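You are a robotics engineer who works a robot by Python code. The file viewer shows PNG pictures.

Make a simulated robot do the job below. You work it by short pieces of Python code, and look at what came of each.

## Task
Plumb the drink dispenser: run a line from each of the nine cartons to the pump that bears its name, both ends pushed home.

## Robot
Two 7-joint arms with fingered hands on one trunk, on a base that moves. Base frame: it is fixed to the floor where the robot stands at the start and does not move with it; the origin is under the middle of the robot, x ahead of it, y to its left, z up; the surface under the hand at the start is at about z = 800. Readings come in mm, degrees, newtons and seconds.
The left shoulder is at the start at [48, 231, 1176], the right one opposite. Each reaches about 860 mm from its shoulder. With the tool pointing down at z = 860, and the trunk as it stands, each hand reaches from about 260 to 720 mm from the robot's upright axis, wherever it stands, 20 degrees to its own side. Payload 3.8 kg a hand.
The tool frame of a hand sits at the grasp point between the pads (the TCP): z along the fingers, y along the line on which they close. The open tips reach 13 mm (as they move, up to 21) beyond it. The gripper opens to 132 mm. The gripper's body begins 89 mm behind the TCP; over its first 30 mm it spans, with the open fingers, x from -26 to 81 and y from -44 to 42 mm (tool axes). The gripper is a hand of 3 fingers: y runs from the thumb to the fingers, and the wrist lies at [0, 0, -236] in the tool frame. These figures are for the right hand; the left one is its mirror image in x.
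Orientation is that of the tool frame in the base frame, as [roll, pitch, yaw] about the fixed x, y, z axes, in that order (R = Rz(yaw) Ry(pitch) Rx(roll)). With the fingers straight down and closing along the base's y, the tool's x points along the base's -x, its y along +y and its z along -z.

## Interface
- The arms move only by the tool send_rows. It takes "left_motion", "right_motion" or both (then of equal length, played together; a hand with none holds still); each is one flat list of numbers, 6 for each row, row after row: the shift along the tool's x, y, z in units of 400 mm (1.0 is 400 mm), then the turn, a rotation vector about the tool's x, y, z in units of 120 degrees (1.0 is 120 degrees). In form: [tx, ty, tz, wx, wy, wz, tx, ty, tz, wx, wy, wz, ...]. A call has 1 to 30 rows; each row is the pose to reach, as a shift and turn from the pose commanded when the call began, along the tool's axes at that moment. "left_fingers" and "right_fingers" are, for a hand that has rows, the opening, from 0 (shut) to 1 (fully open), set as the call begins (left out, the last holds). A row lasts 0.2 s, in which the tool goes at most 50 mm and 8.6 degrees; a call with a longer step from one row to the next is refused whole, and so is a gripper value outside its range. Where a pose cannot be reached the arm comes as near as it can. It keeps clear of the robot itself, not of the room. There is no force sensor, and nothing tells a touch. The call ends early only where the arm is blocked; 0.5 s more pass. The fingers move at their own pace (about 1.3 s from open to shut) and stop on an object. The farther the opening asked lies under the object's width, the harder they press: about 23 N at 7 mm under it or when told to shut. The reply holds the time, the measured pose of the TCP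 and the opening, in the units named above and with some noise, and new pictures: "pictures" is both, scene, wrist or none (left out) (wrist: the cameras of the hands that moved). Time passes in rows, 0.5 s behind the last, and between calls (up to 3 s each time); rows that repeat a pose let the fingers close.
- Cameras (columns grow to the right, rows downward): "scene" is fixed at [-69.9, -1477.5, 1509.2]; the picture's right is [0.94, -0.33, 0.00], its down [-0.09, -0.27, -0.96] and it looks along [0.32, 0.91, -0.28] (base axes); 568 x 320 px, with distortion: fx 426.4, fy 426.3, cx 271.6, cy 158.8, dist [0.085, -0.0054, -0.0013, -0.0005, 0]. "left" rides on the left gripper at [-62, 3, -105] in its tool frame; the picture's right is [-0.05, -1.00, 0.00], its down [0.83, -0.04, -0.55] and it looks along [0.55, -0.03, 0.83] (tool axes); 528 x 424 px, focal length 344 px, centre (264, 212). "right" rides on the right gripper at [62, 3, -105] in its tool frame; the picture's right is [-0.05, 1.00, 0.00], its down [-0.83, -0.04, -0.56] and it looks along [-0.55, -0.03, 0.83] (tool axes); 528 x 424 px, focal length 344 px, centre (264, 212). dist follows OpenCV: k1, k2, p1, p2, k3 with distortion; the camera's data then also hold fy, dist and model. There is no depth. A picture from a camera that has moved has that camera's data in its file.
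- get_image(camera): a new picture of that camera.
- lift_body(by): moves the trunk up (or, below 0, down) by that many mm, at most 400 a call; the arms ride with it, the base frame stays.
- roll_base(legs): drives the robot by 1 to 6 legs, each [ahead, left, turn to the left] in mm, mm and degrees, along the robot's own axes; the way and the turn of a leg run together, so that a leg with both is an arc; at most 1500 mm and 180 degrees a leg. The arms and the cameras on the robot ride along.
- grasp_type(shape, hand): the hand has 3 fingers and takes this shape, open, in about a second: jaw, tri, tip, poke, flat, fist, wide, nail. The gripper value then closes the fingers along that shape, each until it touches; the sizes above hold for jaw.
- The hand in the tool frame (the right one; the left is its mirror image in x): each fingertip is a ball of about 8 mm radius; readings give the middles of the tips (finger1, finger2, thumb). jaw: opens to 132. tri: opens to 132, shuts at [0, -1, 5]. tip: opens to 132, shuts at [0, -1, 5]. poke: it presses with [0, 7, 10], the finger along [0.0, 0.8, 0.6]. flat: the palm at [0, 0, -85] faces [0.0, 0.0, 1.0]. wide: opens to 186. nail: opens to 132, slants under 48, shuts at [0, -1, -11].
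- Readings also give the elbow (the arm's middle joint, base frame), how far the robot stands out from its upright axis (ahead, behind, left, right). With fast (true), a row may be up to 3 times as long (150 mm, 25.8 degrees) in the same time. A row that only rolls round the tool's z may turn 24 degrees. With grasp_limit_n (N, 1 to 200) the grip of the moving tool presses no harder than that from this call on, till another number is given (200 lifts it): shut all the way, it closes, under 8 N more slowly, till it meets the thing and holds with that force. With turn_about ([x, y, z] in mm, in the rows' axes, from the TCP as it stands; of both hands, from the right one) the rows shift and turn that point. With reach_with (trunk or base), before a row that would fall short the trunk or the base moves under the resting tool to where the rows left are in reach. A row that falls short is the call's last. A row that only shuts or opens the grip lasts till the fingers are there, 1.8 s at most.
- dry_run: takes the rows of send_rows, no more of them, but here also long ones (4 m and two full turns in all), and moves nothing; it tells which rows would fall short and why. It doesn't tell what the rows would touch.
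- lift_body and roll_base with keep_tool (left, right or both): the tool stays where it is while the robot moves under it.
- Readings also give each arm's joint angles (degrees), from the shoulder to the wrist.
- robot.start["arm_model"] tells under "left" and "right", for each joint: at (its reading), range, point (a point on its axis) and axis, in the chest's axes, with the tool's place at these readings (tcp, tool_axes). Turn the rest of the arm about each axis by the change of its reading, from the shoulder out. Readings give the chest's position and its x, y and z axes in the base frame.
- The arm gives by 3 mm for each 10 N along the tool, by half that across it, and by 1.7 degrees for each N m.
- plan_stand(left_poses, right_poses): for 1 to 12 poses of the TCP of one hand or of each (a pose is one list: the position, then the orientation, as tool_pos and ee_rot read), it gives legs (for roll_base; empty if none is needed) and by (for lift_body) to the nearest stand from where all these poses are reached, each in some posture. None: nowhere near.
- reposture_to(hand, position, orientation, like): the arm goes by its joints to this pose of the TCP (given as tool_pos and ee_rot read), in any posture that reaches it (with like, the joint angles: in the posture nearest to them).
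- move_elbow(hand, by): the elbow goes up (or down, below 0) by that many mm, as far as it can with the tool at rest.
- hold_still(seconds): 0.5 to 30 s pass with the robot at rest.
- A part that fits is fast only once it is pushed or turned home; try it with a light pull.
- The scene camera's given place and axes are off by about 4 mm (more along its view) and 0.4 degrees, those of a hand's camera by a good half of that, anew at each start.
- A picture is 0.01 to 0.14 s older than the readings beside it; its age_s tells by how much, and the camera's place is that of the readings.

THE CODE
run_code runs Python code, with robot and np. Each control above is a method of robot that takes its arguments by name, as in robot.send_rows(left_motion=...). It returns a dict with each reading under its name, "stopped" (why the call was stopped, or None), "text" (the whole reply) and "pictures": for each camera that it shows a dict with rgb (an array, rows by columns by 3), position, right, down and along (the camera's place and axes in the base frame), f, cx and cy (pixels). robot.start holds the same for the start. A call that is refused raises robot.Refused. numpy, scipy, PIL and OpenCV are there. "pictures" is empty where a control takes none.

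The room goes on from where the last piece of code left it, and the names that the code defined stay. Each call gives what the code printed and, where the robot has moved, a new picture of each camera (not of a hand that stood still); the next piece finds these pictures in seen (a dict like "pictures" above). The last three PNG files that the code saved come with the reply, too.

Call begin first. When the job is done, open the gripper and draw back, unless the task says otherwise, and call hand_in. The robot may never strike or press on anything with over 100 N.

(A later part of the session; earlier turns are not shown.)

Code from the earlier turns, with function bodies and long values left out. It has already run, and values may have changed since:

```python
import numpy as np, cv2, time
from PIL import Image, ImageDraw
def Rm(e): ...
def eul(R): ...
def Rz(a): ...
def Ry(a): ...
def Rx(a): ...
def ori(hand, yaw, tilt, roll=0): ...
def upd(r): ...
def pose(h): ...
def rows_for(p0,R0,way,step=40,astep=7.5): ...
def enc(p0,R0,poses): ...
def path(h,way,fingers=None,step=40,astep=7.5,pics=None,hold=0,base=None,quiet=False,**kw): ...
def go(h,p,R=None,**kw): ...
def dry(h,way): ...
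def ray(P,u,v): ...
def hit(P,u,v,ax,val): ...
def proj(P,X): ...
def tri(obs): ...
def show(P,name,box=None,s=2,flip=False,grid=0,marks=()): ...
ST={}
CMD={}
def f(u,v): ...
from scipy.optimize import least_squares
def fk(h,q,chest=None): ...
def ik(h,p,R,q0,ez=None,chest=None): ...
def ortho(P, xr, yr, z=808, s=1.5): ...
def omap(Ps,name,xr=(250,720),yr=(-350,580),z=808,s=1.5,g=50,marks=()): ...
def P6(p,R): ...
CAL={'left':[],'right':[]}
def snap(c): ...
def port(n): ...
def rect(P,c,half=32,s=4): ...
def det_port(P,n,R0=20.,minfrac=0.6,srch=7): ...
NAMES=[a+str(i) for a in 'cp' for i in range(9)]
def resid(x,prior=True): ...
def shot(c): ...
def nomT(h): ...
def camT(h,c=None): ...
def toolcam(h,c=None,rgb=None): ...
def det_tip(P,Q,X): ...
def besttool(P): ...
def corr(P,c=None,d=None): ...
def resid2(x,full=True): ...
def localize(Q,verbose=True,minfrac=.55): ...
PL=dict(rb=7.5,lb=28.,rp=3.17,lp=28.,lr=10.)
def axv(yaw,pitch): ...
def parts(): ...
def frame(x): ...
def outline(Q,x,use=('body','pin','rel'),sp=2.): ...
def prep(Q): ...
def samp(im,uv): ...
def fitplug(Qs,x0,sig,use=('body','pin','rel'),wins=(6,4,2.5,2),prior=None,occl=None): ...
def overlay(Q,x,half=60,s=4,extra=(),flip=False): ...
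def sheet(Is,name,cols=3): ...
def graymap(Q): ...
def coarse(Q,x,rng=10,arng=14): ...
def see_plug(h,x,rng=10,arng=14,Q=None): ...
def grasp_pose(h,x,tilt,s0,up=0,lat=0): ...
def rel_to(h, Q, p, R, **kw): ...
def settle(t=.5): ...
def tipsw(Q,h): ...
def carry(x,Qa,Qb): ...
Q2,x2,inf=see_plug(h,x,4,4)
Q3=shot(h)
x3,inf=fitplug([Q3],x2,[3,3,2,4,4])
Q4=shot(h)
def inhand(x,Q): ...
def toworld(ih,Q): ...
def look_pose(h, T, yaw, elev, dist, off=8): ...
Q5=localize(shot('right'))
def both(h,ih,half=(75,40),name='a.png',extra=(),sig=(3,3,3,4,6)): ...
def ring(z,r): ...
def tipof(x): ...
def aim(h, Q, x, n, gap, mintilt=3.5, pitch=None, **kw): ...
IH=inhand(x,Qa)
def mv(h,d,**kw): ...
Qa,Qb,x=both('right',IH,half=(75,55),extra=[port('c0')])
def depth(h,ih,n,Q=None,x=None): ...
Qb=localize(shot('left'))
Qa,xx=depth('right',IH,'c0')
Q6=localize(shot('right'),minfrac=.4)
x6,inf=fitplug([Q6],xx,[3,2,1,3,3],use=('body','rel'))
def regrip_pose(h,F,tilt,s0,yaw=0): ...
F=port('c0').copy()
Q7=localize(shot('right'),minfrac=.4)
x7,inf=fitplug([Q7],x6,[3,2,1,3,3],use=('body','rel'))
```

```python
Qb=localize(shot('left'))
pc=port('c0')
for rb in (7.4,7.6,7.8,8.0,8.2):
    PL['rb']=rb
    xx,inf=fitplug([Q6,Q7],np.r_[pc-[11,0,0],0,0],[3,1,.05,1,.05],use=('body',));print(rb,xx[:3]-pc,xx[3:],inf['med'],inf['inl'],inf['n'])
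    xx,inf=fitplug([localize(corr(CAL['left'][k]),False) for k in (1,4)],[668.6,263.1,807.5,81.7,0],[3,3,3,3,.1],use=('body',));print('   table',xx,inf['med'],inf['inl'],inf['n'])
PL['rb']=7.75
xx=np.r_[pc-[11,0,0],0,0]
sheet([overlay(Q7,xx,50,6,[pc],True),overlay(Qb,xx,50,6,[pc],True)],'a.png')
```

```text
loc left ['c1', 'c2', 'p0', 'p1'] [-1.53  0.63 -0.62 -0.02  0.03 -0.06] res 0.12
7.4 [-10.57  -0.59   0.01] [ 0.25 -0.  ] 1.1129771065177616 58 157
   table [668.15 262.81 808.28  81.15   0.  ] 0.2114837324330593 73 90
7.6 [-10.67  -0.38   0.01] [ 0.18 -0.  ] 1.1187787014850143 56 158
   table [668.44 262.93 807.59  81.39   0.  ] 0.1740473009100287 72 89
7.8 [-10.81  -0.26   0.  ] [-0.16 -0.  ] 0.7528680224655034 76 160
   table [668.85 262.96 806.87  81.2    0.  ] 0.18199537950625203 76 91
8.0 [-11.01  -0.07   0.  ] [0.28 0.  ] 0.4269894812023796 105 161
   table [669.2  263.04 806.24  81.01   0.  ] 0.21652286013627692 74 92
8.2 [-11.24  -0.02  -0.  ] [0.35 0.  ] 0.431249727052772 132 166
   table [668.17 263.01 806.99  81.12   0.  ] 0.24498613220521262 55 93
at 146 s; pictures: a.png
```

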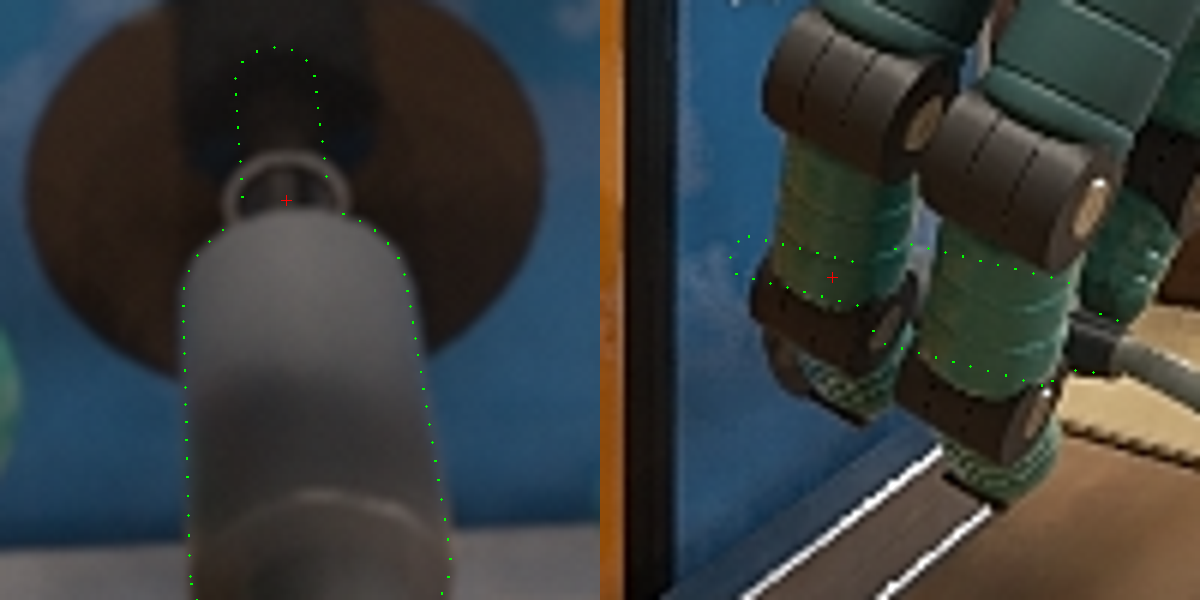

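```python
PL['rb']=8.0
def onaxis(Q,n,gap):
    pc=port(n)
    xx,inf=fitplug([Q],np.r_[pc-[gap,0,0],0,0],[4,.5,.05,1,.05],use=('body','rel'),wins=(8,5,3,2))
    print(' gap %.2f'%(pc[0]-xx[0]),xx[1:3]-pc[1:],xx[3],'med %.2f inl %d/%d'%(inf['med'],inf['inl'],inf['n']),'tool',Q['tool'][0]-pc)
    return xx
x7=onaxis(Q7,'c0',11)
rel_to('right',Q7,*regrip_pose('right',x7[:3],16,22))
go('right',CMD['right'][0],fingers=0,hold=4);print(ST['right_fingertips'])
Is=[]
for d in (0,6,4,2,2):
    if d: mv('right',[d,0,0],step=1.5)
    settle();Q=localize(shot('right'),minfrac=.35)
    x7=onaxis(Q,'c0',port('c0')[0]-x7[0]-d*.8);Is.append(overlay(Q,x7,65,3.5,[port('c0')],True));print(ST['right_fingertips'])
sheet(Is,'a.png')
```

```text
gap 11.11 [-0.05  0.  ] 0.20152239060778904 med 0.48 inl 59/87 tool [-35.62   0.84   4.06]
right at [ 679.8 -251.6  855.6] err [-0.67  0.28 -2.16] ang 0.41 w 35.2 t 146.6
right at [ 679.4 -251.8  855.3] err [-1.07  0.08 -2.46] ang 0.54 w 10.0 t 148.6
[[12.1, 9.2, 2.9], [-11.8, 12.9, 4.9], [-0.5, -12.8, 4.1]]
 loc right ['c0', 'c1'] [ 2.19 -0.19 -0.48 -0.08  0.    0.02] res 0.06
 gap 10.49 [0.46 0.  ] -0.9221781623969377 med 0.40 inl 42/50 tool [-33.14   0.2    2.36]
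[[12.1, 9.2, 2.9], [-11.8, 12.9, 4.9], [-0.5, -12.8, 4.1]]
right at [ 682.2 -250.6  856.5] err [-4.27  1.28 -1.26] ang 0.39 w 9.9 t 150.1
 loc right ['c0', 'c1'] [-0.01 -0.45 -0.41  0.1   0.   -0.08] res 0.11
 gap 9.40 [0.51 0.  ] -1.0585154553260376 med 0.46 inl 30/48 tool [-32.86   0.35   3.03]
[[12.1, 9.2, 2.9], [-11.8, 12.9, 4.9], [-0.3, -12.3, 4.0]]
right at [ 682.8 -249.5  856.7] err [-7.67  2.38 -1.06] ang 0.46 w 10.0 t 151.4
 loc right ['c0', 'c1'] [-0.15 -1.3   0.42  0.17 -0.   -0.08] res 0.12
 gap 8.60 [0.53 0.  ] -1.1953827080672534 med 0.52 inl 29/48 tool [-32.07   0.52   3.07]
[[12.1, 9.2, 2.9], [-11.8, 12.9, 4.9], [1.2, -13.3, 3.8]]
right at [ 687.6 -249.6  855.8] err [-4.87  2.28 -1.96] ang 0.33 w 10.0 t 152.7
 loc right ['c0'] [-0.35 -1.58 -0.43 -0.    0.   -0.01] res 0.02
 gap 4.75 [0.28 0.  ] -1.206886072818729 med 0.50 inl 30/48 tool [-27.85   0.27   3.01]
[[12.1, 9.2, 2.9], [-11.8, 12.9, 4.9], [1.2, -13.3, 3.8]]
right at [ 688.8 -250.6  855.8] err [-5.67  1.28 -1.96] ang 0.33 w 10.0 t 153.9
 loc right ['c0', 'c1'] [-0.47 -1.36  0.39  0.15 -0.   -0.07] res 0.11
 gap 2.96 [0.27 0.  ] -1.1284340895250375 med 0.49 inl 34/50 tool [-26.49   0.26   3.17]
[[12.1, 9.2, 2.9], [-11.8, 12.9, 4.9], [1.2, -13.3, 3.8]]
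at 154 s; pictures: scene, right, a.png
```

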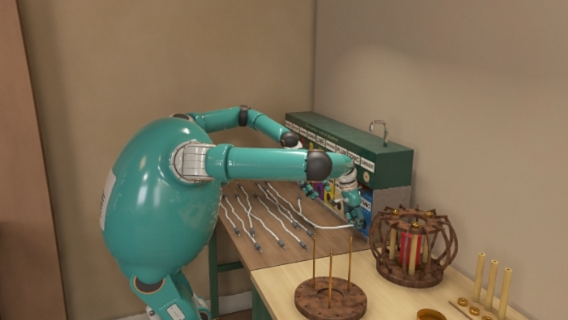

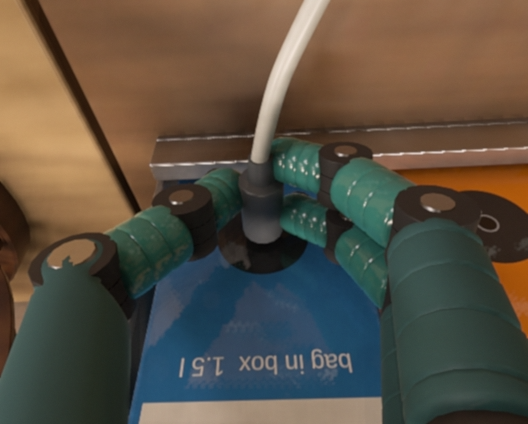

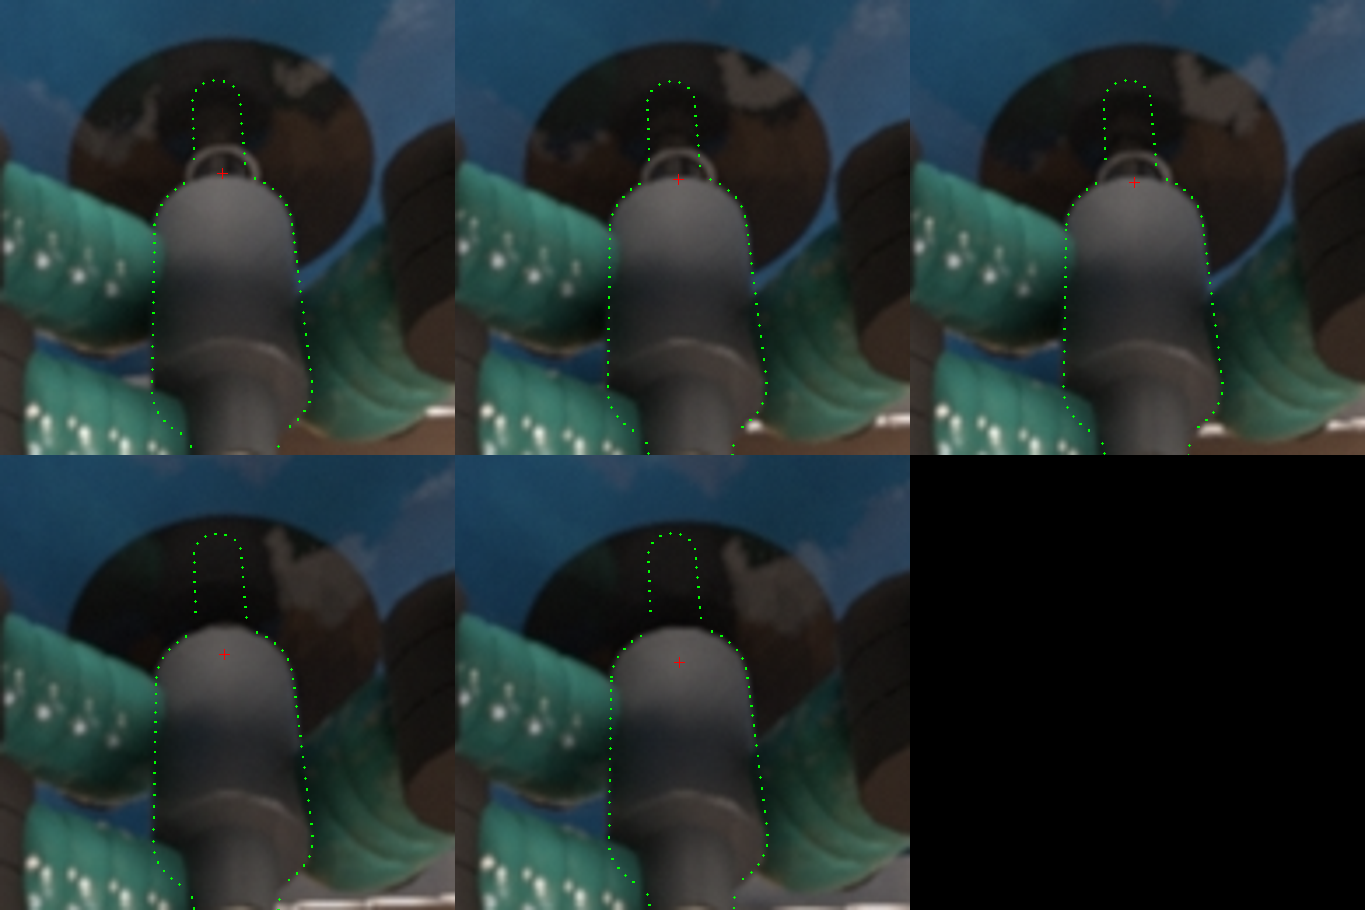

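```python
Is=[]
for d in (2,2,1.5):
    mv('right',[d,0,0],step=1.5)
    settle();Q=localize(shot('right'),minfrac=.35)
    x7=onaxis(Q,'c0',port('c0')[0]-x7[0]-d*.5);Is.append(overlay(Q,x7,65,3.5,[port('c0')],True));print(ST['right_fingertips'],ST['chest position'],'lag',CMD['right'][0]-Q['tool'][0])
sheet(Is,'a.png')
```

```text
right at [ 690.4 -250.7  856.6] err [-6.07  1.18 -1.16] ang 0.33 w 10.0 t 155.1
 loc right ['c0', 'c1'] [-0.01 -0.95 -0.47  0.13  0.   -0.11] res 0.14
 gap 1.05 [0.1 0. ] -1.159170974046931 med 0.39 inl 37/49 tool [-24.51   0.11   3.17]
[[12.1, 9.2, 2.9], [-11.8, 12.9, 4.9], [1.2, -13.3, 3.8]] [92.7, -60.6, 1145.2] lag [ 5.97 -0.42  1.58]
right at [ 692.5 -250.2  857.8] err [-5.97  1.68  0.04] ang 0.33 w 10.0 t 156.3
 loc right ['c0', 'c1'] [ 0.02 -1.77 -1.1   0.37  0.   -0.24] res 0.28
 gap 0.03 [0.22 0.  ] -1.1426367276580405 med 0.52 inl 31/46 tool [-22.93   0.25   2.74]
[[12.1, 9.2, 2.9], [-11.8, 12.9, 4.9], [1.2, -13.3, 3.8]] [92.6, -60.6, 1145.2] lag [ 6.39 -0.56  2.02]
right at [ 692.9 -250.1  857.6] err [-7.07  1.78 -0.16] ang 0.40 w 9.8 t 157.1
 loc right ['c0', 'c1'] [-0.43 -0.88 -1.06  0.23  0.   -0.14] res 0.22
 gap -0.34 [0.23 0.  ] -1.1891189474943578 med 0.51 inl 35/49 tool [-22.46   0.42   2.64]
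[[12.1, 9.2, 2.9], [-11.8, 12.9, 4.9], [1.2, -13.3, 3.8]] [92.3, -60.5, 1145.2] lag [ 7.43 -0.73  2.11]
at 158 s; pictures: scene, right, a.png
```

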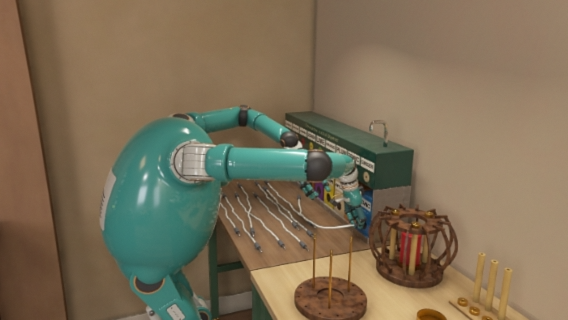

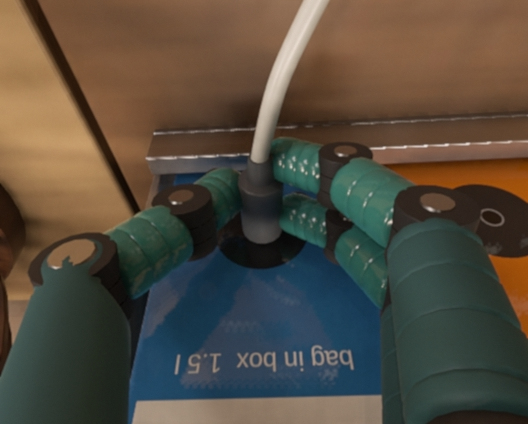

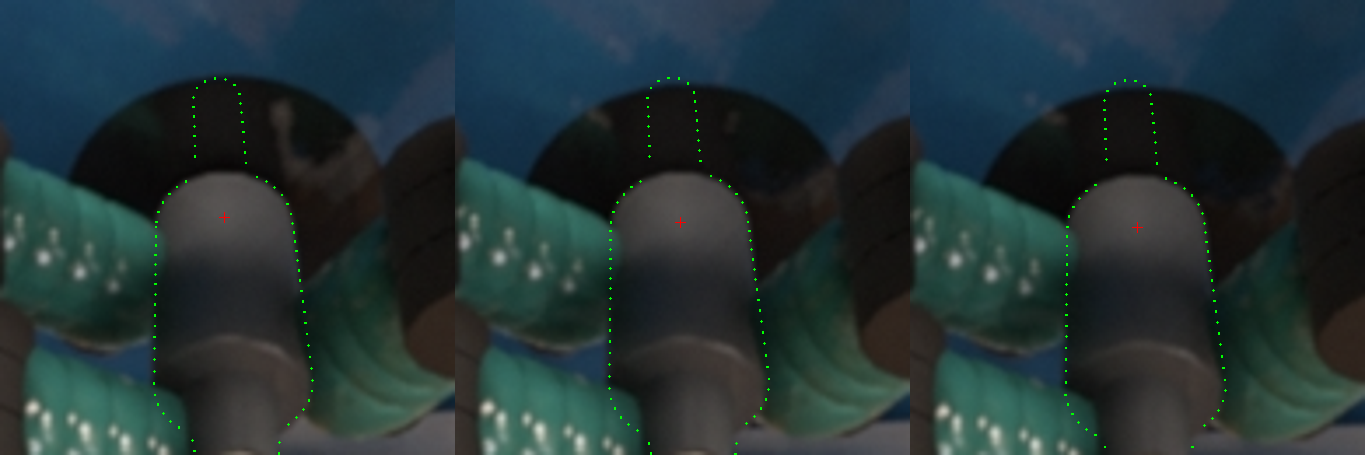

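```python
for d in (1.2,-8.5,-2.5,2.5):
    mv('right',[d,0,0],step=2)
    settle();Q=localize(shot('right'),minfrac=.35)
    x7=onaxis(Q,'c0',0);print('lag',CMD['right'][0]-Q['tool'][0])
go('right',CMD['right'][0],fingers=.3,hold=3)
path('right',[(CMD['right'][0]+[-8,0,15],CMD['right'][1]),(CMD['right'][0]+[-45,0,70],CMD['right'][1])],step=15);settle()
Qa=localize(shot('right'));Qb=localize(shot('left'))
xa=onaxis(Qa,'c0',0);xb=onaxis(Qb,'c0',0)
sheet([overlay(Qa,xa,50,6,[],True),overlay(Qb,xb,40,7.5,[],True)],'a.png')
```

```text
right at [ 694.1 -249.1  855.2] err [-7.07  2.78 -2.56] ang 0.50 w 9.8 t 158.2
 loc right ['c0', 'c1'] [-0.72 -1.35  0.13  0.18 -0.   -0.08] res 0.13
 gap -0.58 [0.3 0. ] -1.2355383382609497 med 0.44 inl 31/46 tool [-22.11   0.45   2.61]
lag [ 8.28 -0.76  2.14]
right at [ 692.5 -251.5  856.5] err [-0.17  0.38 -1.26] ang 0.19 w 9.5 t 160.0
 loc right ['c0', 'c1'] [-0.33 -0.48 -0.53  0.62  0.   -0.15] res 0.25
 gap 0.23 [0.13 0.  ] -0.969506810497075 med 0.42 inl 39/48 tool [-22.96  -0.07   2.49]
lag [ 0.62 -0.24  2.27]
right at [ 692.3 -251.8  856.9] err [ 2.13  0.08 -0.86] ang 0.34 w 9.4 t 161.0
 loc right ['c0', 'c1'] [-0.22 -0.27 -0.08  0.22  0.   -0.1 ] res 0.15
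 gap -0.85 [0.1 0. ] -0.8585873414656285 med 0.54 inl 32/46 tool [-23.09  -0.25   3.31]
lag [-1.75 -0.06  1.45]
right at [ 692.3 -251.8  856.8] err [-0.37  0.08 -0.96] ang 0.34 w 9.0 t 162.2
 loc right ['c0', 'c1'] [-0.22 -0.38 -0.21  0.27  0.   -0.12] res 0.18
 gap -0.72 [0.14 0.  ] -0.9696892652069442 med 0.39 inl 37/47 tool [-22.96  -0.11   3.01]
lag [ 0.62 -0.2   1.75]
right at [ 692.3 -251.8  856.8] err [-0.37  0.08 -0.96] ang 0.31 w 38.8 t 164.7
right at [ 647.8 -252.4  928.2] err [ 0.13 -0.52  0.44] ang 0.26 w 38.8 t 166.5
 loc right ['c0'] [-0.33 -0.42 -0.32 -0.01  0.01 -0.01] res 0.01
 loc left ['c0', 'c1', 'c2', 'p0', 'p1'] [-0.99  0.83  0.37 -0.06  0.09 -0.07] res 0.64
 gap -0.33 [0.29 0.  ] -0.5292144757934809 med 0.58 inl 31/55 tool [-68.32  -2.16  74.6 ]
 gap -1.18 [ 0.09 -0.  ] -0.16420148677068255 med 0.25 inl 38/41 tool [-99.12 151.49  81.54]
at 167 s; pictures: scene, right, a.png
```

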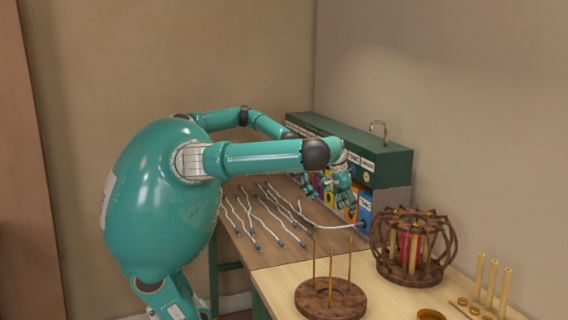

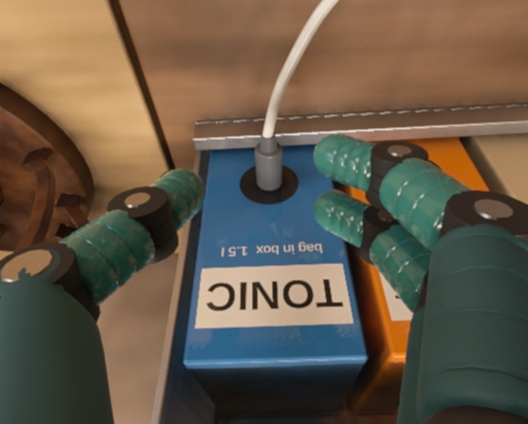

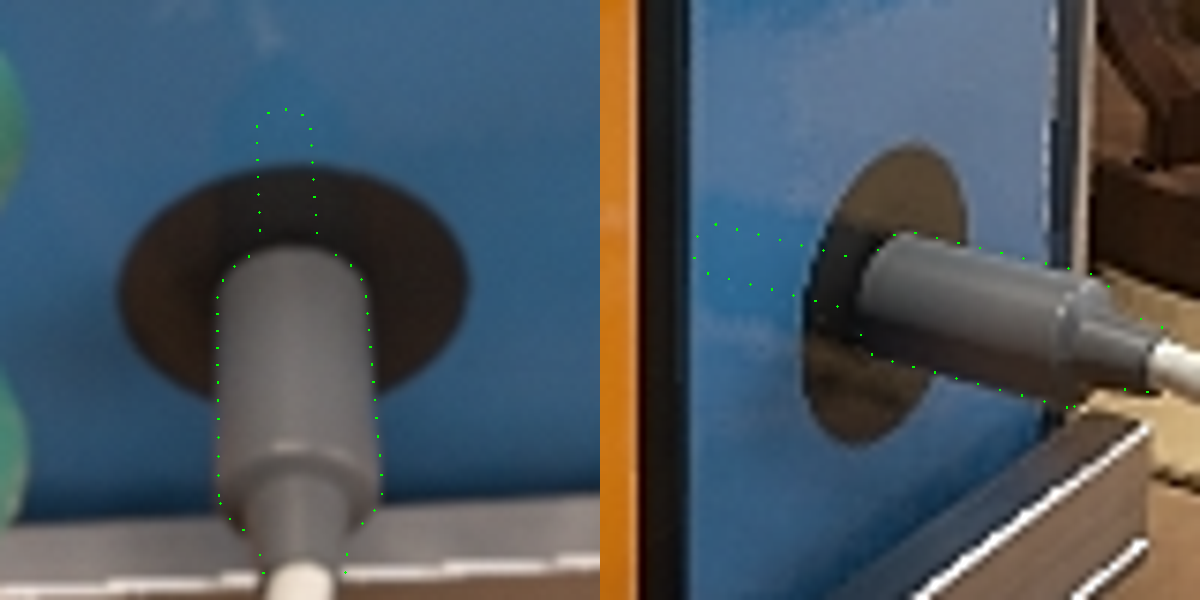

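```python
def survey(name='a.png',xr=(270,720),x=470,tilt=-14,ys=(230,-150)):
    go('left',[x,ys[0],1090],ori('left',0,tilt),fingers=1,quiet=True);go('right',[x,ys[1],1090],ori('right',0,tilt),fingers=1,quiet=True);settle()
    print('elbow',ST['left_elbow'])
    A,B=shot('left'),shot('right')
    omap([A,B],name,xr=xr,z=808,s=1.5)
    return A,B
go('left',[540,120,1020],ori('left',-20,15))
SA,SB=survey()
```

```text
left at [ 540.4  120.5 1019. ] err [ 0.4  0.5 -1. ] ang 0.28 w 72.8 t 168.9
elbow [305.2, 424.2, 1281.9]
at 173 s; pictures: scene, right, left, a.png
```

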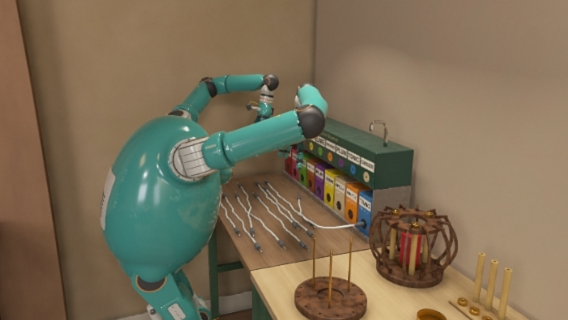

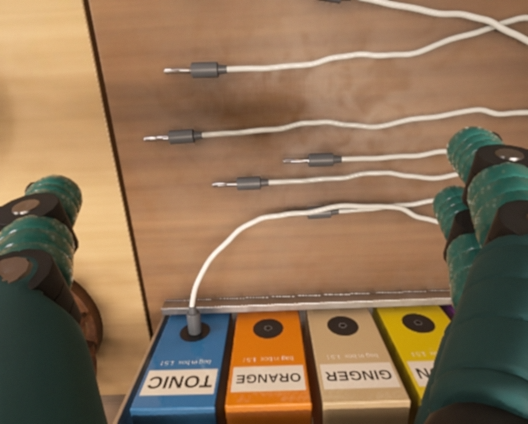

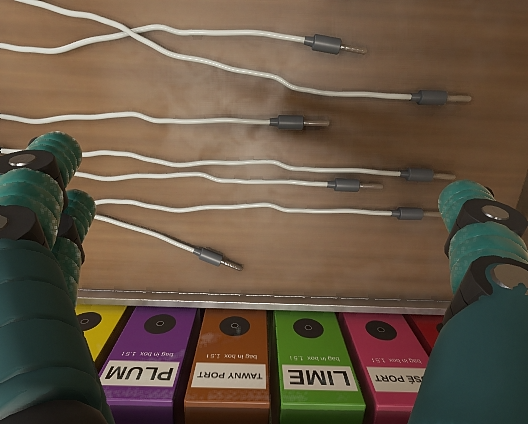

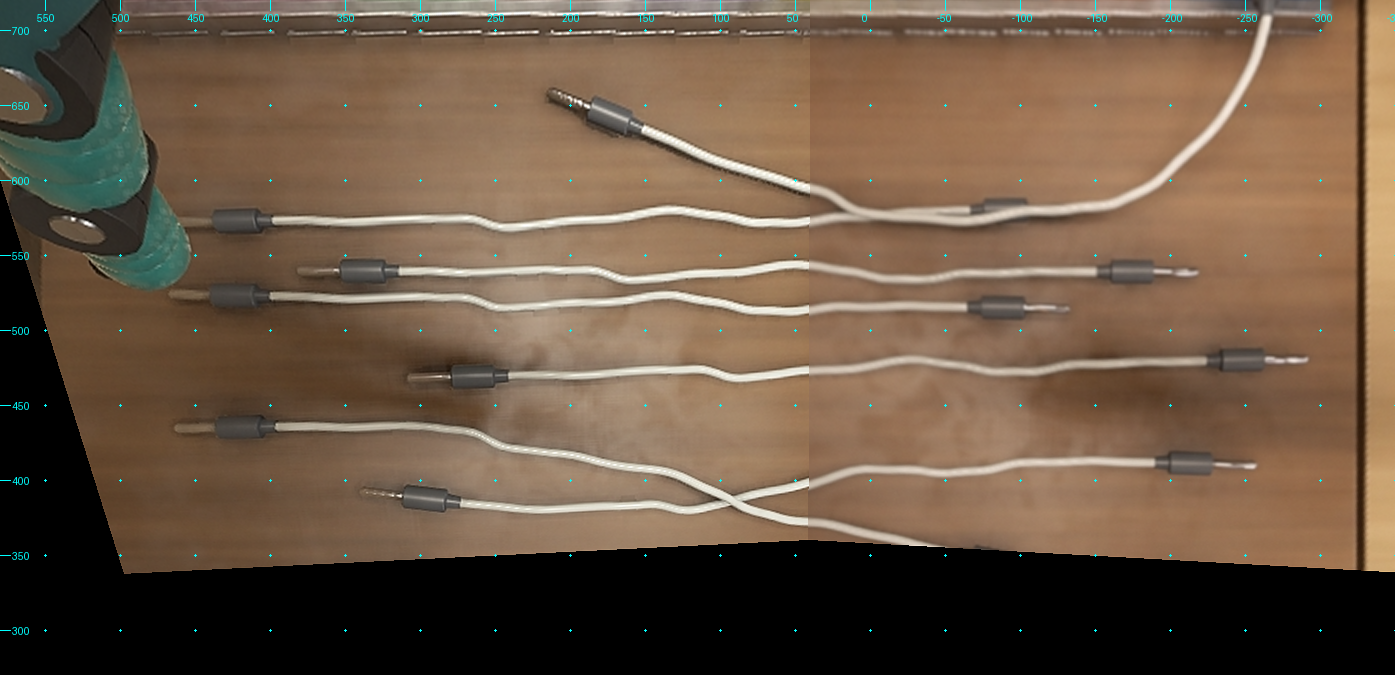

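```python
ih0=IH;print('truth',ih0,'tip',ih0[0]+28.8*ih0[1])
for lp in (28.8,):
  for Q in (Q3,Q4,Q5):
    x,inf=fitplug([Q],toworld(ih0,Q),[3,3,3,4,6]);ih=inhand(x,Q);print(ih,ih[0]+PL['lp']*ih[1],inf['med'],inf['sd'])
x,inf=fitplug([Q3],np.r_[x3[:2],808,x3[3],0],[3,3,.05,4,.05]);ih=inhand(x,Q3);print('table',ih,ih[0]+PL['lp']*ih[1],inf['med'],Q3['tool'][0])
# free dims on table views
Qs=[localize(corr(CAL['left'][k]),False) for k in (1,2,3,4,5,7)]
for rb,lb,lp in [(8,28,28.8),(7.7,28,28.8),(8,28,28),(8,28,29.5),(8,27.5,28.8),(8,28.5,28.8)]:
    PL.update(rb=rb,lb=lb,lp=lp)
    x,inf=fitplug(Qs,[668.6,263.1,807.5,81.7,0],[5,5,5,5,.1]);print(rb,lb,lp,x,inf['med'],inf['inl'],inf['n'])
PL.update(rb=8,lb=28,lp=28.8)
x,inf=fitplug([Q5],toworld(ih0,Q5),[3,3,3,4,6])
xt,inf=fitplug([Q2],x2,[3,3,3,4,.1],use=('body','rel'));print(xt,Q2['tool'][0])
sheet([overlay(Q5,x,65,5),overlay(Q2,xt,65,5)],'a.png')
```

```text
truth (array([-16.85,   0.57,   9.57]), array([-1.  , -0.04,  0.05])) tip [-45.59  -0.49  10.97]
(array([-16.91,   0.14,   9.79]), array([-0.99, -0.07,  0.12])) [-45.43  -1.78  13.3 ] 0.4653185867308636 [0.3  1.01 1.24 0.31 1.99]
(array([-18.85,   0.94,  12.38]), array([-1.  , -0.02,  0.03])) [-47.63   0.26  13.12] 0.5528569638743969 [0.28 0.89 1.11 0.32 1.38]
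(array([-17.82,   0.56,  11.22]), array([-1.  , -0.04,  0.01])) [-46.6   -0.46  11.53] 0.35401980338869105 [0.79 0.11 0.97 0.23 1.1 ]
table (array([-16.37,   1.66,   7.96]), array([-1.  , -0.01,  0.07])) [-45.1    1.38   9.96] 0.6065950699466546 [ 580.31 -253.11  814.8 ]
8 28 28.8 [668.64 262.86 807.13  80.74   0.  ] 0.2905146593640519 394 503
7.7 28 28.8 [668.63 262.89 807.28  80.9    0.  ] 0.24997703030544954 401 499
8 28 28 [668.69 262.97 807.1   80.75   0.01] 0.30762442653528077 392 499
8 28 29.5 [668.66 262.77 807.08  80.75  -0.  ] 0.330757904348396 387 509
8 27.5 28.8 [668.61 262.75 807.15  80.79   0.  ] 0.2849231231929444 390 499
8 28.5 28.8 [668.73 263.03 807.06  80.69   0.  ] 0.29647377408428555 392 505
[ 573.98 -272.97  804.09 -104.51    0.05] [ 579.05 -254.11  817.44]
at 173 s; pictures: a.png
```

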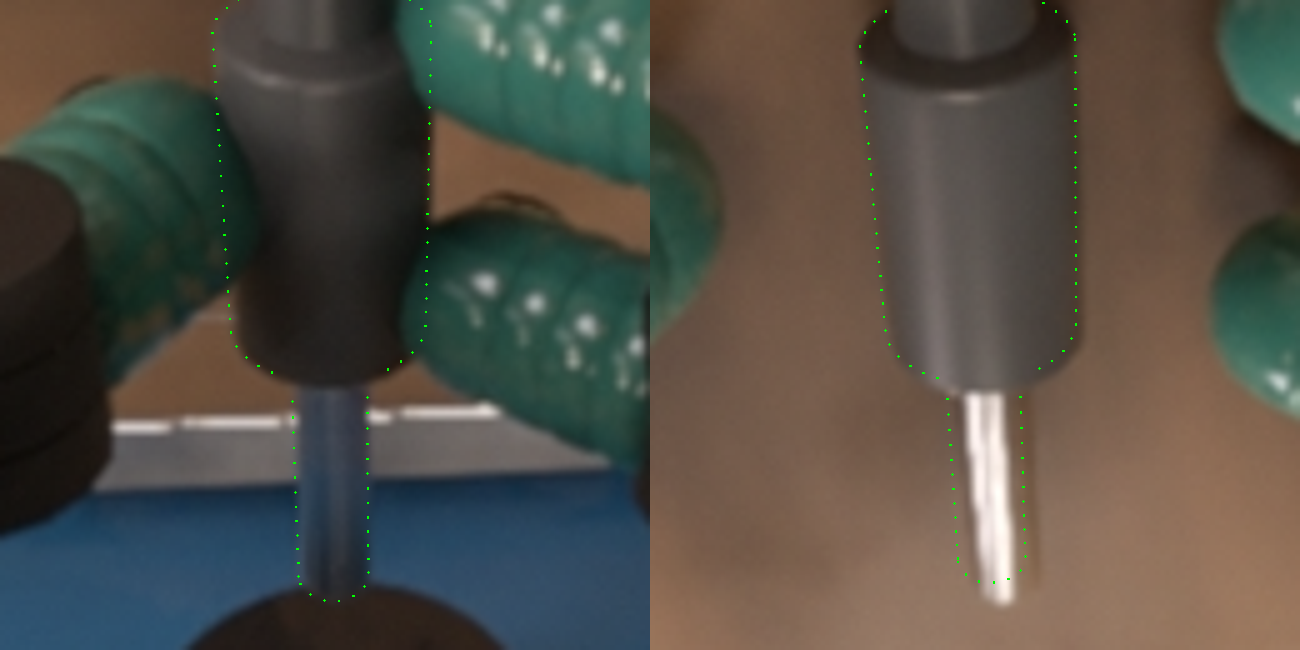

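```python
PL.update(rb=7.75);ZA=807.6
HOLD={}
def other(h): return 'left' if h=='right' else 'right'
def tolerant(h,p,R=None,**kw): return go(h,p,R,**kw)
def approach(h,cx,cy,yaw,op=.22,zs=930,rng=12,arng=14,s0=18,via=()):
    x=np.r_[np.array([cx,cy,ZA])+14*axv(yaw,0),yaw,0]
    p,R=grasp_pose(h,x,4,s0,up=45)
    path(h,list(via)+[(np.r_[p[:2],zs],R),(p,R)],fingers=.4,step=35);settle()
    Q1,x,inf=see_plug(h,x,rng,arng)
    HOLD[h]=dict(Q1=Q1,x=x)
    if h=='left': print(' elbow',ST['left_elbow'])
    return Q1,x
def grab(h,op=.22,s0=18,lift=45,tilt=4,lat=0,name='a.png'):
    Q1,x=HOLD[h]['Q1'],HOLD[h]['x']
    rel_to(h,Q1,*grasp_pose(h,x,tilt,s0,up=14,lat=lat),step=15,fingers=op,hold=2,quiet=True);settle()
    Q2,x2,inf=see_plug(h,x,4,4)
    assert np.linalg.norm(x2[:2]-x[:2])<4 and inf['inl']>25,'plug fit unsure'
    p,R=grasp_pose(h,x2,tilt,s0,up=0,lat=lat);p[2]=812.2+12*np.sin(np.radians(tilt-4))
    rel_to(h,Q2,p,R,step=5)
    go(h,CMD[h][0],fingers=0,hold=4);Q3=shot(h)
    x3,inf=fitplug([Q3],x2,[3,3,.3,4,.5]);ih=inhand(x3,Q3);print(' closed',*ih,'tips',ST[h+'_fingertips'])
    go(h,CMD[h][0]+[0,0,lift],step=8);settle();Q4=shot(h)
    x0=toworld(ih,Q4);x4,inf=fitplug([Q4],x0,[2,2,1,4,2]);ih4=inhand(x4,Q4);print(' lifted',*ih4,'med %.2f inl %d'%(inf['med'],inf['inl']))
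    sheet([overlay(Q2,x2,80,2.8),overlay(Q3,x3,80,2.8),overlay(Q4,x4,80,2.8)],name)
    HOLD[h].update(ih=ih4,ih_table=ih)
    assert ST[h+'_width']>8,'nothing held'
    return ih4
approach('right',539,-175,-90)
grab('right')
```

```text
right at [ 539.7 -169.2  858.3] err [ 0.2   1.48 -0.53] ang 0.23 w 52.8 t 176.2
 plug [ 540.34 -188.41  807.44  -89.33   -0.  ] sc 0.85 med 0.38 inl 61/83
 plug [ 540.96 -187.14  807.4   -89.79    0.01] sc 0.66 med 0.42 inl 77/96
right at [ 542.2 -170.1  813. ] err [ 1.51  0.43 -0.27] ang 0.24 w 28.9 t 179.5
right at [ 542.3 -169.6  813. ] err [ 1.61  0.93 -0.27] ang 0.34 w 11.2 t 181.3
 closed [-16.24  -0.52   7.21] [-1.   -0.04  0.06] tips [[11.7, 14.2, 4.8], [-11.7, 13.5, 5.3], [-0.3, -12.8, 3.4]]
right at [ 541.3 -170.   857.5] err [ 0.61  0.53 -0.77] ang 0.27 w 11.3 t 182.9
 lifted [-17.03  -0.43   7.74] [-1.   -0.06  0.05] med 0.47 inl 58
at 183 s; pictures: scene, right, a.png
```

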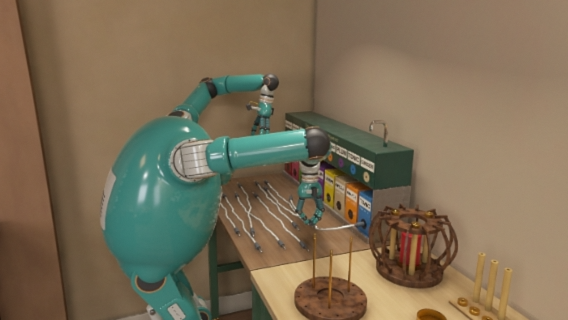

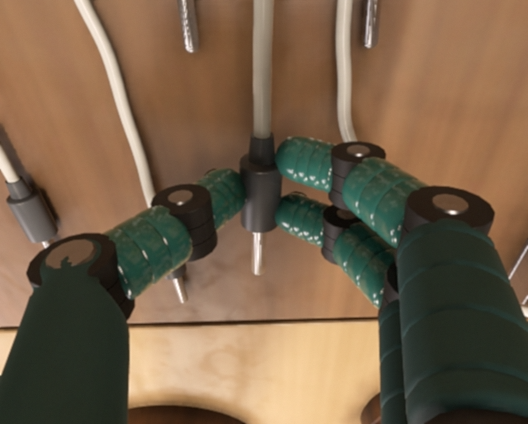

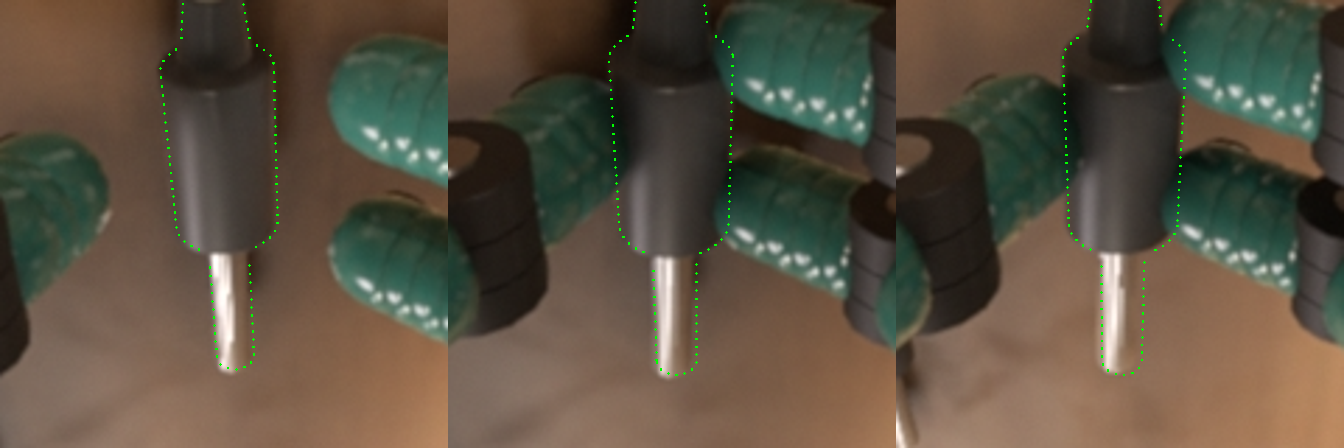

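```python
def pose_for(h,tip,yaw=0,tilt=4):
    ih=HOLD[h]['ih'];R=ori(h,yaw,tilt)
    return np.array(tip,float)-R@(ih[0]+PL['lp']*ih[1]),R
def side_fit(h,name='a.png'):
    o=other(h);settle()
    Qa=localize(shot(h));Qb=localize(shot(o));ih=HOLD[h]['ih']
    p,R=Qa['tool'];occ=[]
    for t in ST[h+'_fingertips']:
        t=np.array(t);sg=np.sign(t[1])
        for d,r in (([0,0,0],9.5),([0,8,-5],10),([0,17,-10],12),([0,27,-20],12),([0,36,-30],13),([0,45,-38],14)):
            occ.append((p+R@(t+np.array(d)*[1,sg,1]),r))
    x0=toworld(ih,Qa)
    x1,inf=fitplug([Qa],x0,[2,2,1.5,5,3])
    x,inf=fitplug([Qa,Qb],x1,[3,3,3,4,6],occl=occ)
    ih2=inhand(x,Qa);i1=inhand(x1,Qa)
    print(' before tip',ih[0]+PL['lp']*ih[1],'mono tip',i1[0]+PL['lp']*i1[1],'stereo tip',ih2[0]+PL['lp']*ih2[1],'F',*ih2,'med %.2f'%inf['med'],'n',[len(m[1]) for m in inf['M']],'sd',inf['sd'])
    sheet([overlay(Qa,x,70,4,(),True),overlay(Qb,x,56,5,(),True)],name)
    HOLD[h].update(ih=ih2,Q=Qa,x=x,Qb=Qb)
    return x
h='right';T=port('c1')+[-100,0,25]
path(h,[([545,-165,890],ori(h,-80,4)),pose_for(h,T)],step=20)
go('left',*look_pose('left',T-[10,0,0],-82,28,250),fingers=.5)
side_fit(h)
```

```text
right at [ 569.8 -157.4  884.2] err [ 0.97 -0.3   0.22] ang 0.25 w 11.3 t 186.4
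left at [594.5 -55.9 948. ] err [ 0.73 -1.34 -0.7 ] ang 0.14 w 65.8 t 189.7
 loc right ['c1'] [-0.04  1.58 -0.12  0.01  0.    0.03] res 0.01
 loc left ['c0', 'c1', 'c2', 'p0'] [-0.16  1.4   0.05 -0.02  0.04 -0.03] res 0.64
 before tip [-45.74  -2.25   9.19] mono tip [-46.68  -4.17   9.95] stereo tip [-48.38  -4.36  11.48] F [-19.73  -1.47  12.  ] [-0.99 -0.1  -0.02] med 0.39 n [93, 34] sd [0.45 0.12 0.5  0.26 1.2 ]
at 190 s; pictures: scene, right, left, a.png
```

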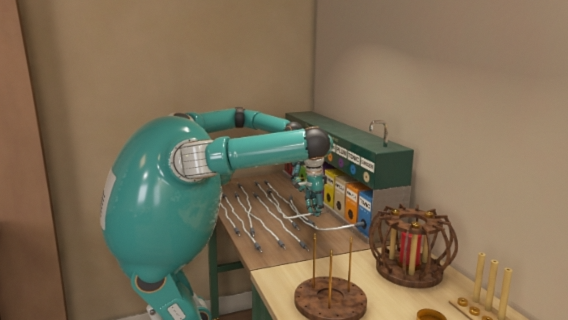

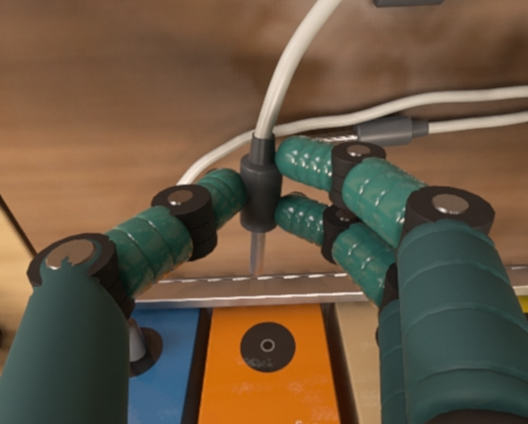

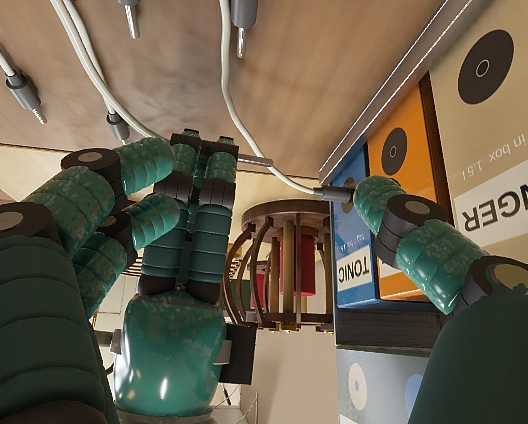

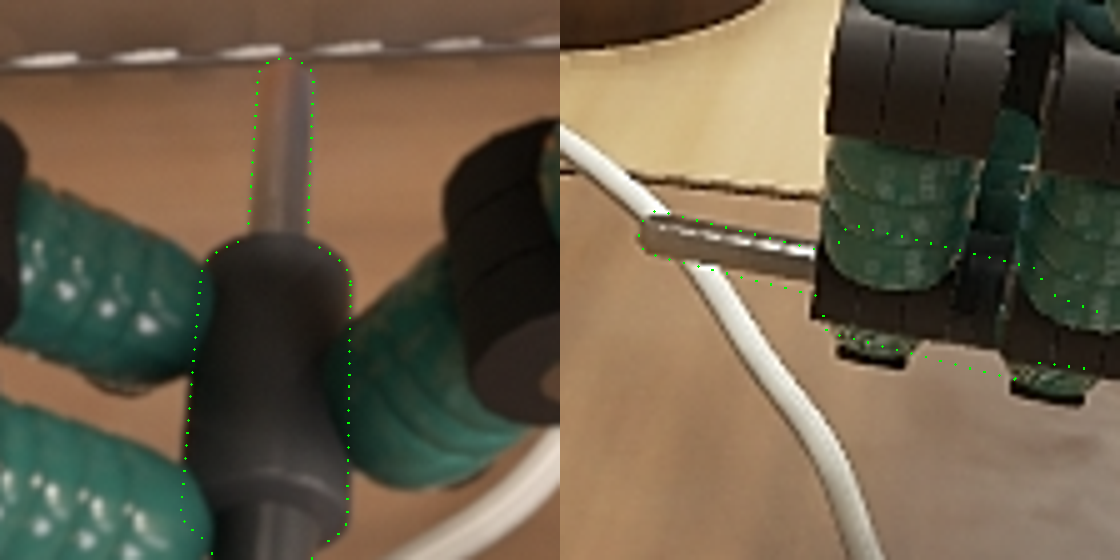

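```python
PLUGGED={'c0'}
def localize(Q,verbose=True,minfrac=.55):
    P=Q['raw']; ob=[]
    for n in NAMES:
        d=det_port(Q,n,R0=18.45 if n[0]=='c' else 18.0,minfrac=minfrac,srch=5)
        if d:
            v=port(n)-Q['position'];cs=abs(v[0])/np.linalg.norm(v)
            sg=(.15 if d['fr']>.85 else .35 if d['fr']>.6 else .6)*(2.5 if n in PLUGGED else 1)*(1 if cs>.4 else 2)
            ob.append((n,d['uv'],sg))
    if not ob:
        if verbose: print('no ports')
        return Q
    def res(d):
        q=corr(P,None,d)
        return np.r_[np.concatenate([(proj(q,port(n))-uv)/sg for n,uv,sg in ob]),d/[.8,.8,.8,.1,.1,.1]]
    s=least_squares(res,np.zeros(6),loss='cauchy',f_scale=2.5)
    if verbose: print(' loc',P['cam'],[n for n,_,_ in ob],s.x[:3],'res %.1f'%(np.abs(s.fun[:-6]).max()))
    return corr(P,None,s.x)
src=open('lib.py').read()
import inspect
def fitplug(Qs,x0,sig,use=('body','pin','rel'),wins=(6,4,2.5,2),prior=None,occl=None,smin=None,nopin_above=None):
    x=np.array(x0,float);sig=np.array(sig,float);prior=x.copy() if prior is None else np.array(prior)
    for w in wins:
        M=[]
        for j,Q in enumerate(Qs):
            im=prep(Q);L,N,K=outline(Q,x,use,sp=2. if j==0 or smin is None else 1.);X=x[:3]+L@frame(x).T;uv=proj(Q,X)
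            rr=np.arange(-w-.5,w+.6,.5);q=samp(im,uv[:,None]+N[:,None]*rr[None,:,None])
            g=np.linalg.norm(q[:,2:]-q[:,:-2],axis=2);rm=rr[1:-1]
            gi=(g*np.exp(-.5*(rm/w/1.2)**2)).argmax(1);gm=g[np.arange(len(g)),gi]
            ww=np.clip(g-.6*gm[:,None],0,None)*(np.abs(rm[None]-rm[gi][:,None])<=1.5);r=(ww*rm).sum(1)/(ww.sum(1)+1e-9)
            ok=(gm>.008)&(uv[:,0]>2)&(uv[:,0]<525)&(uv[:,1]>2)&(uv[:,1]<421)
            if j>0 and smin is not None: ok&=(L[:,0]>smin)
            else: ok&=(samp(Q['teal'].astype(np.float32),(uv-N*2.5)[:,None])[:,0]<.3)|(L[:,0]>8)
            if occl is not None:
                o_=Q['position'];v=X-o_;dl=np.linalg.norm(v,axis=1);v/=dl[:,None]
                for c,rad in occl:
                    t=v@(c-o_);ok&=~((np.linalg.norm(o_+v*t[:,None]-c,axis=1)<rad)&(t<dl+3))
            M.append((Q,L[ok],N[ok],(uv+N*r[:,None])[ok],np.clip(gm[ok]/.025,.4,1),K[ok]))
        def res(x):
            Fm=frame(x)
            return np.r_[np.concatenate([((proj(Q,x[:3]+L@Fm.T)-T)*N).sum(1)*wt for Q,L,N,T,wt,K in M])]
        def full(x):
            r=res(x);fs=max(.5,w/4)
            return np.r_[np.sign(r)*fs*np.sqrt(np.log1p((r/fs)**2))/1.5,(x-prior)/sig]
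        s=least_squares(full,x);x=s.x
    r=res(x);cov=np.linalg.inv(s.jac.T@s.jac)
    return x,dict(med=np.median(np.abs(r)),inl=int((np.abs(r)<.7).sum()),n=len(r),sd=np.sqrt(np.diag(cov)),M=M)
def side_fit(h,name='a.png',new=True):
    o=other(h)
    if new: settle();Ra,Rb=shot(h),shot(o)
    else: Ra,Rb=corr(HOLD[h]['Q']['raw']),corr(HOLD[h]['Qb']['raw'])
    Qa=localize(Ra);Qb=localize(Rb);ih=HOLD[h]['ih']
    p,R=Qa['tool'];occ=[]
    for t in ST[h+'_fingertips']:
        t=np.array(t);sg=np.sign(t[1])
        for d,r in (([0,0,0],8.),([0,8,-5],9),([0,17,-10],12),([0,27,-20],12),([0,36,-30],13),([0,45,-38],14)):
            occ.append((p+R@(t+np.array(d)*[1,sg,1]),r))
    x0=toworld(ih,Qa)
    x1,inf=fitplug([Qa],x0,[2,2,1.5,5,3])
    x,inf=fitplug([Qa,Qb],x1,[3,3,3,4,2.5],occl=occ,smin=7,wins=(4,3,2,1.5))
    ih2=inhand(x,Qa);i1=inhand(x1,Qa)
    print(' before tip',ih[0]+PL['lp']*ih[1],'mono tip',i1[0]+PL['lp']*i1[1],'stereo tip',ih2[0]+PL['lp']*ih2[1],'F',*ih2,'yaw/pitch',x[3:],'med %.2f'%inf['med'],'n',[len(m[1]) for m in inf['M']])
    c=proj(Qb,x[:3]+14*axv(x[3],x[4])).astype(int);b=(c[0]-32,c[1]-16,c[0]+32,c[1]+16)
    I=show(Qb,None,box=b,s=8);I2=I.copy();D=ImageDraw.Draw(I2);L,N,K=outline(Qb,x,sp=2)
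    for u,v in proj(Qb,x[:3]+L@frame(x).T):
        u,v=(u+.5-b[0])*8,(v+.5-b[1])*8;D.ellipse([u-1,v-1,u+1,v+1],fill=(0,255,0))
    sheet([overlay(Qa,x,64,4,(),True),Image.fromarray(np.vstack([np.array(I.rotate(180)),np.array(I2.rotate(180))]))],name)
    HOLD[h].update(ih=ih2,Q=Qa,x=x,Qb=Qb)
    return x
HOLD['right']['ih']=HOLD['right']['ih_table']
side_fit('right',new=False)
```

```text
loc right ['c1'] [-0.04  1.55 -0.12] res 0.2
 loc left ['c0', 'c1', 'c2', 'p0'] [-0.23  1.31  0.02] res 0.8
 before tip [-44.95  -1.76   9.05] mono tip [-45.89  -4.11   9.32] stereo tip [-45.26  -4.15   5.79] F [-16.66  -1.16   7.43] [-0.99 -0.1  -0.06] yaw/pitch [-6.01  7.03] med 0.51 n [113, 52]
at 190 s; pictures: a.png
```

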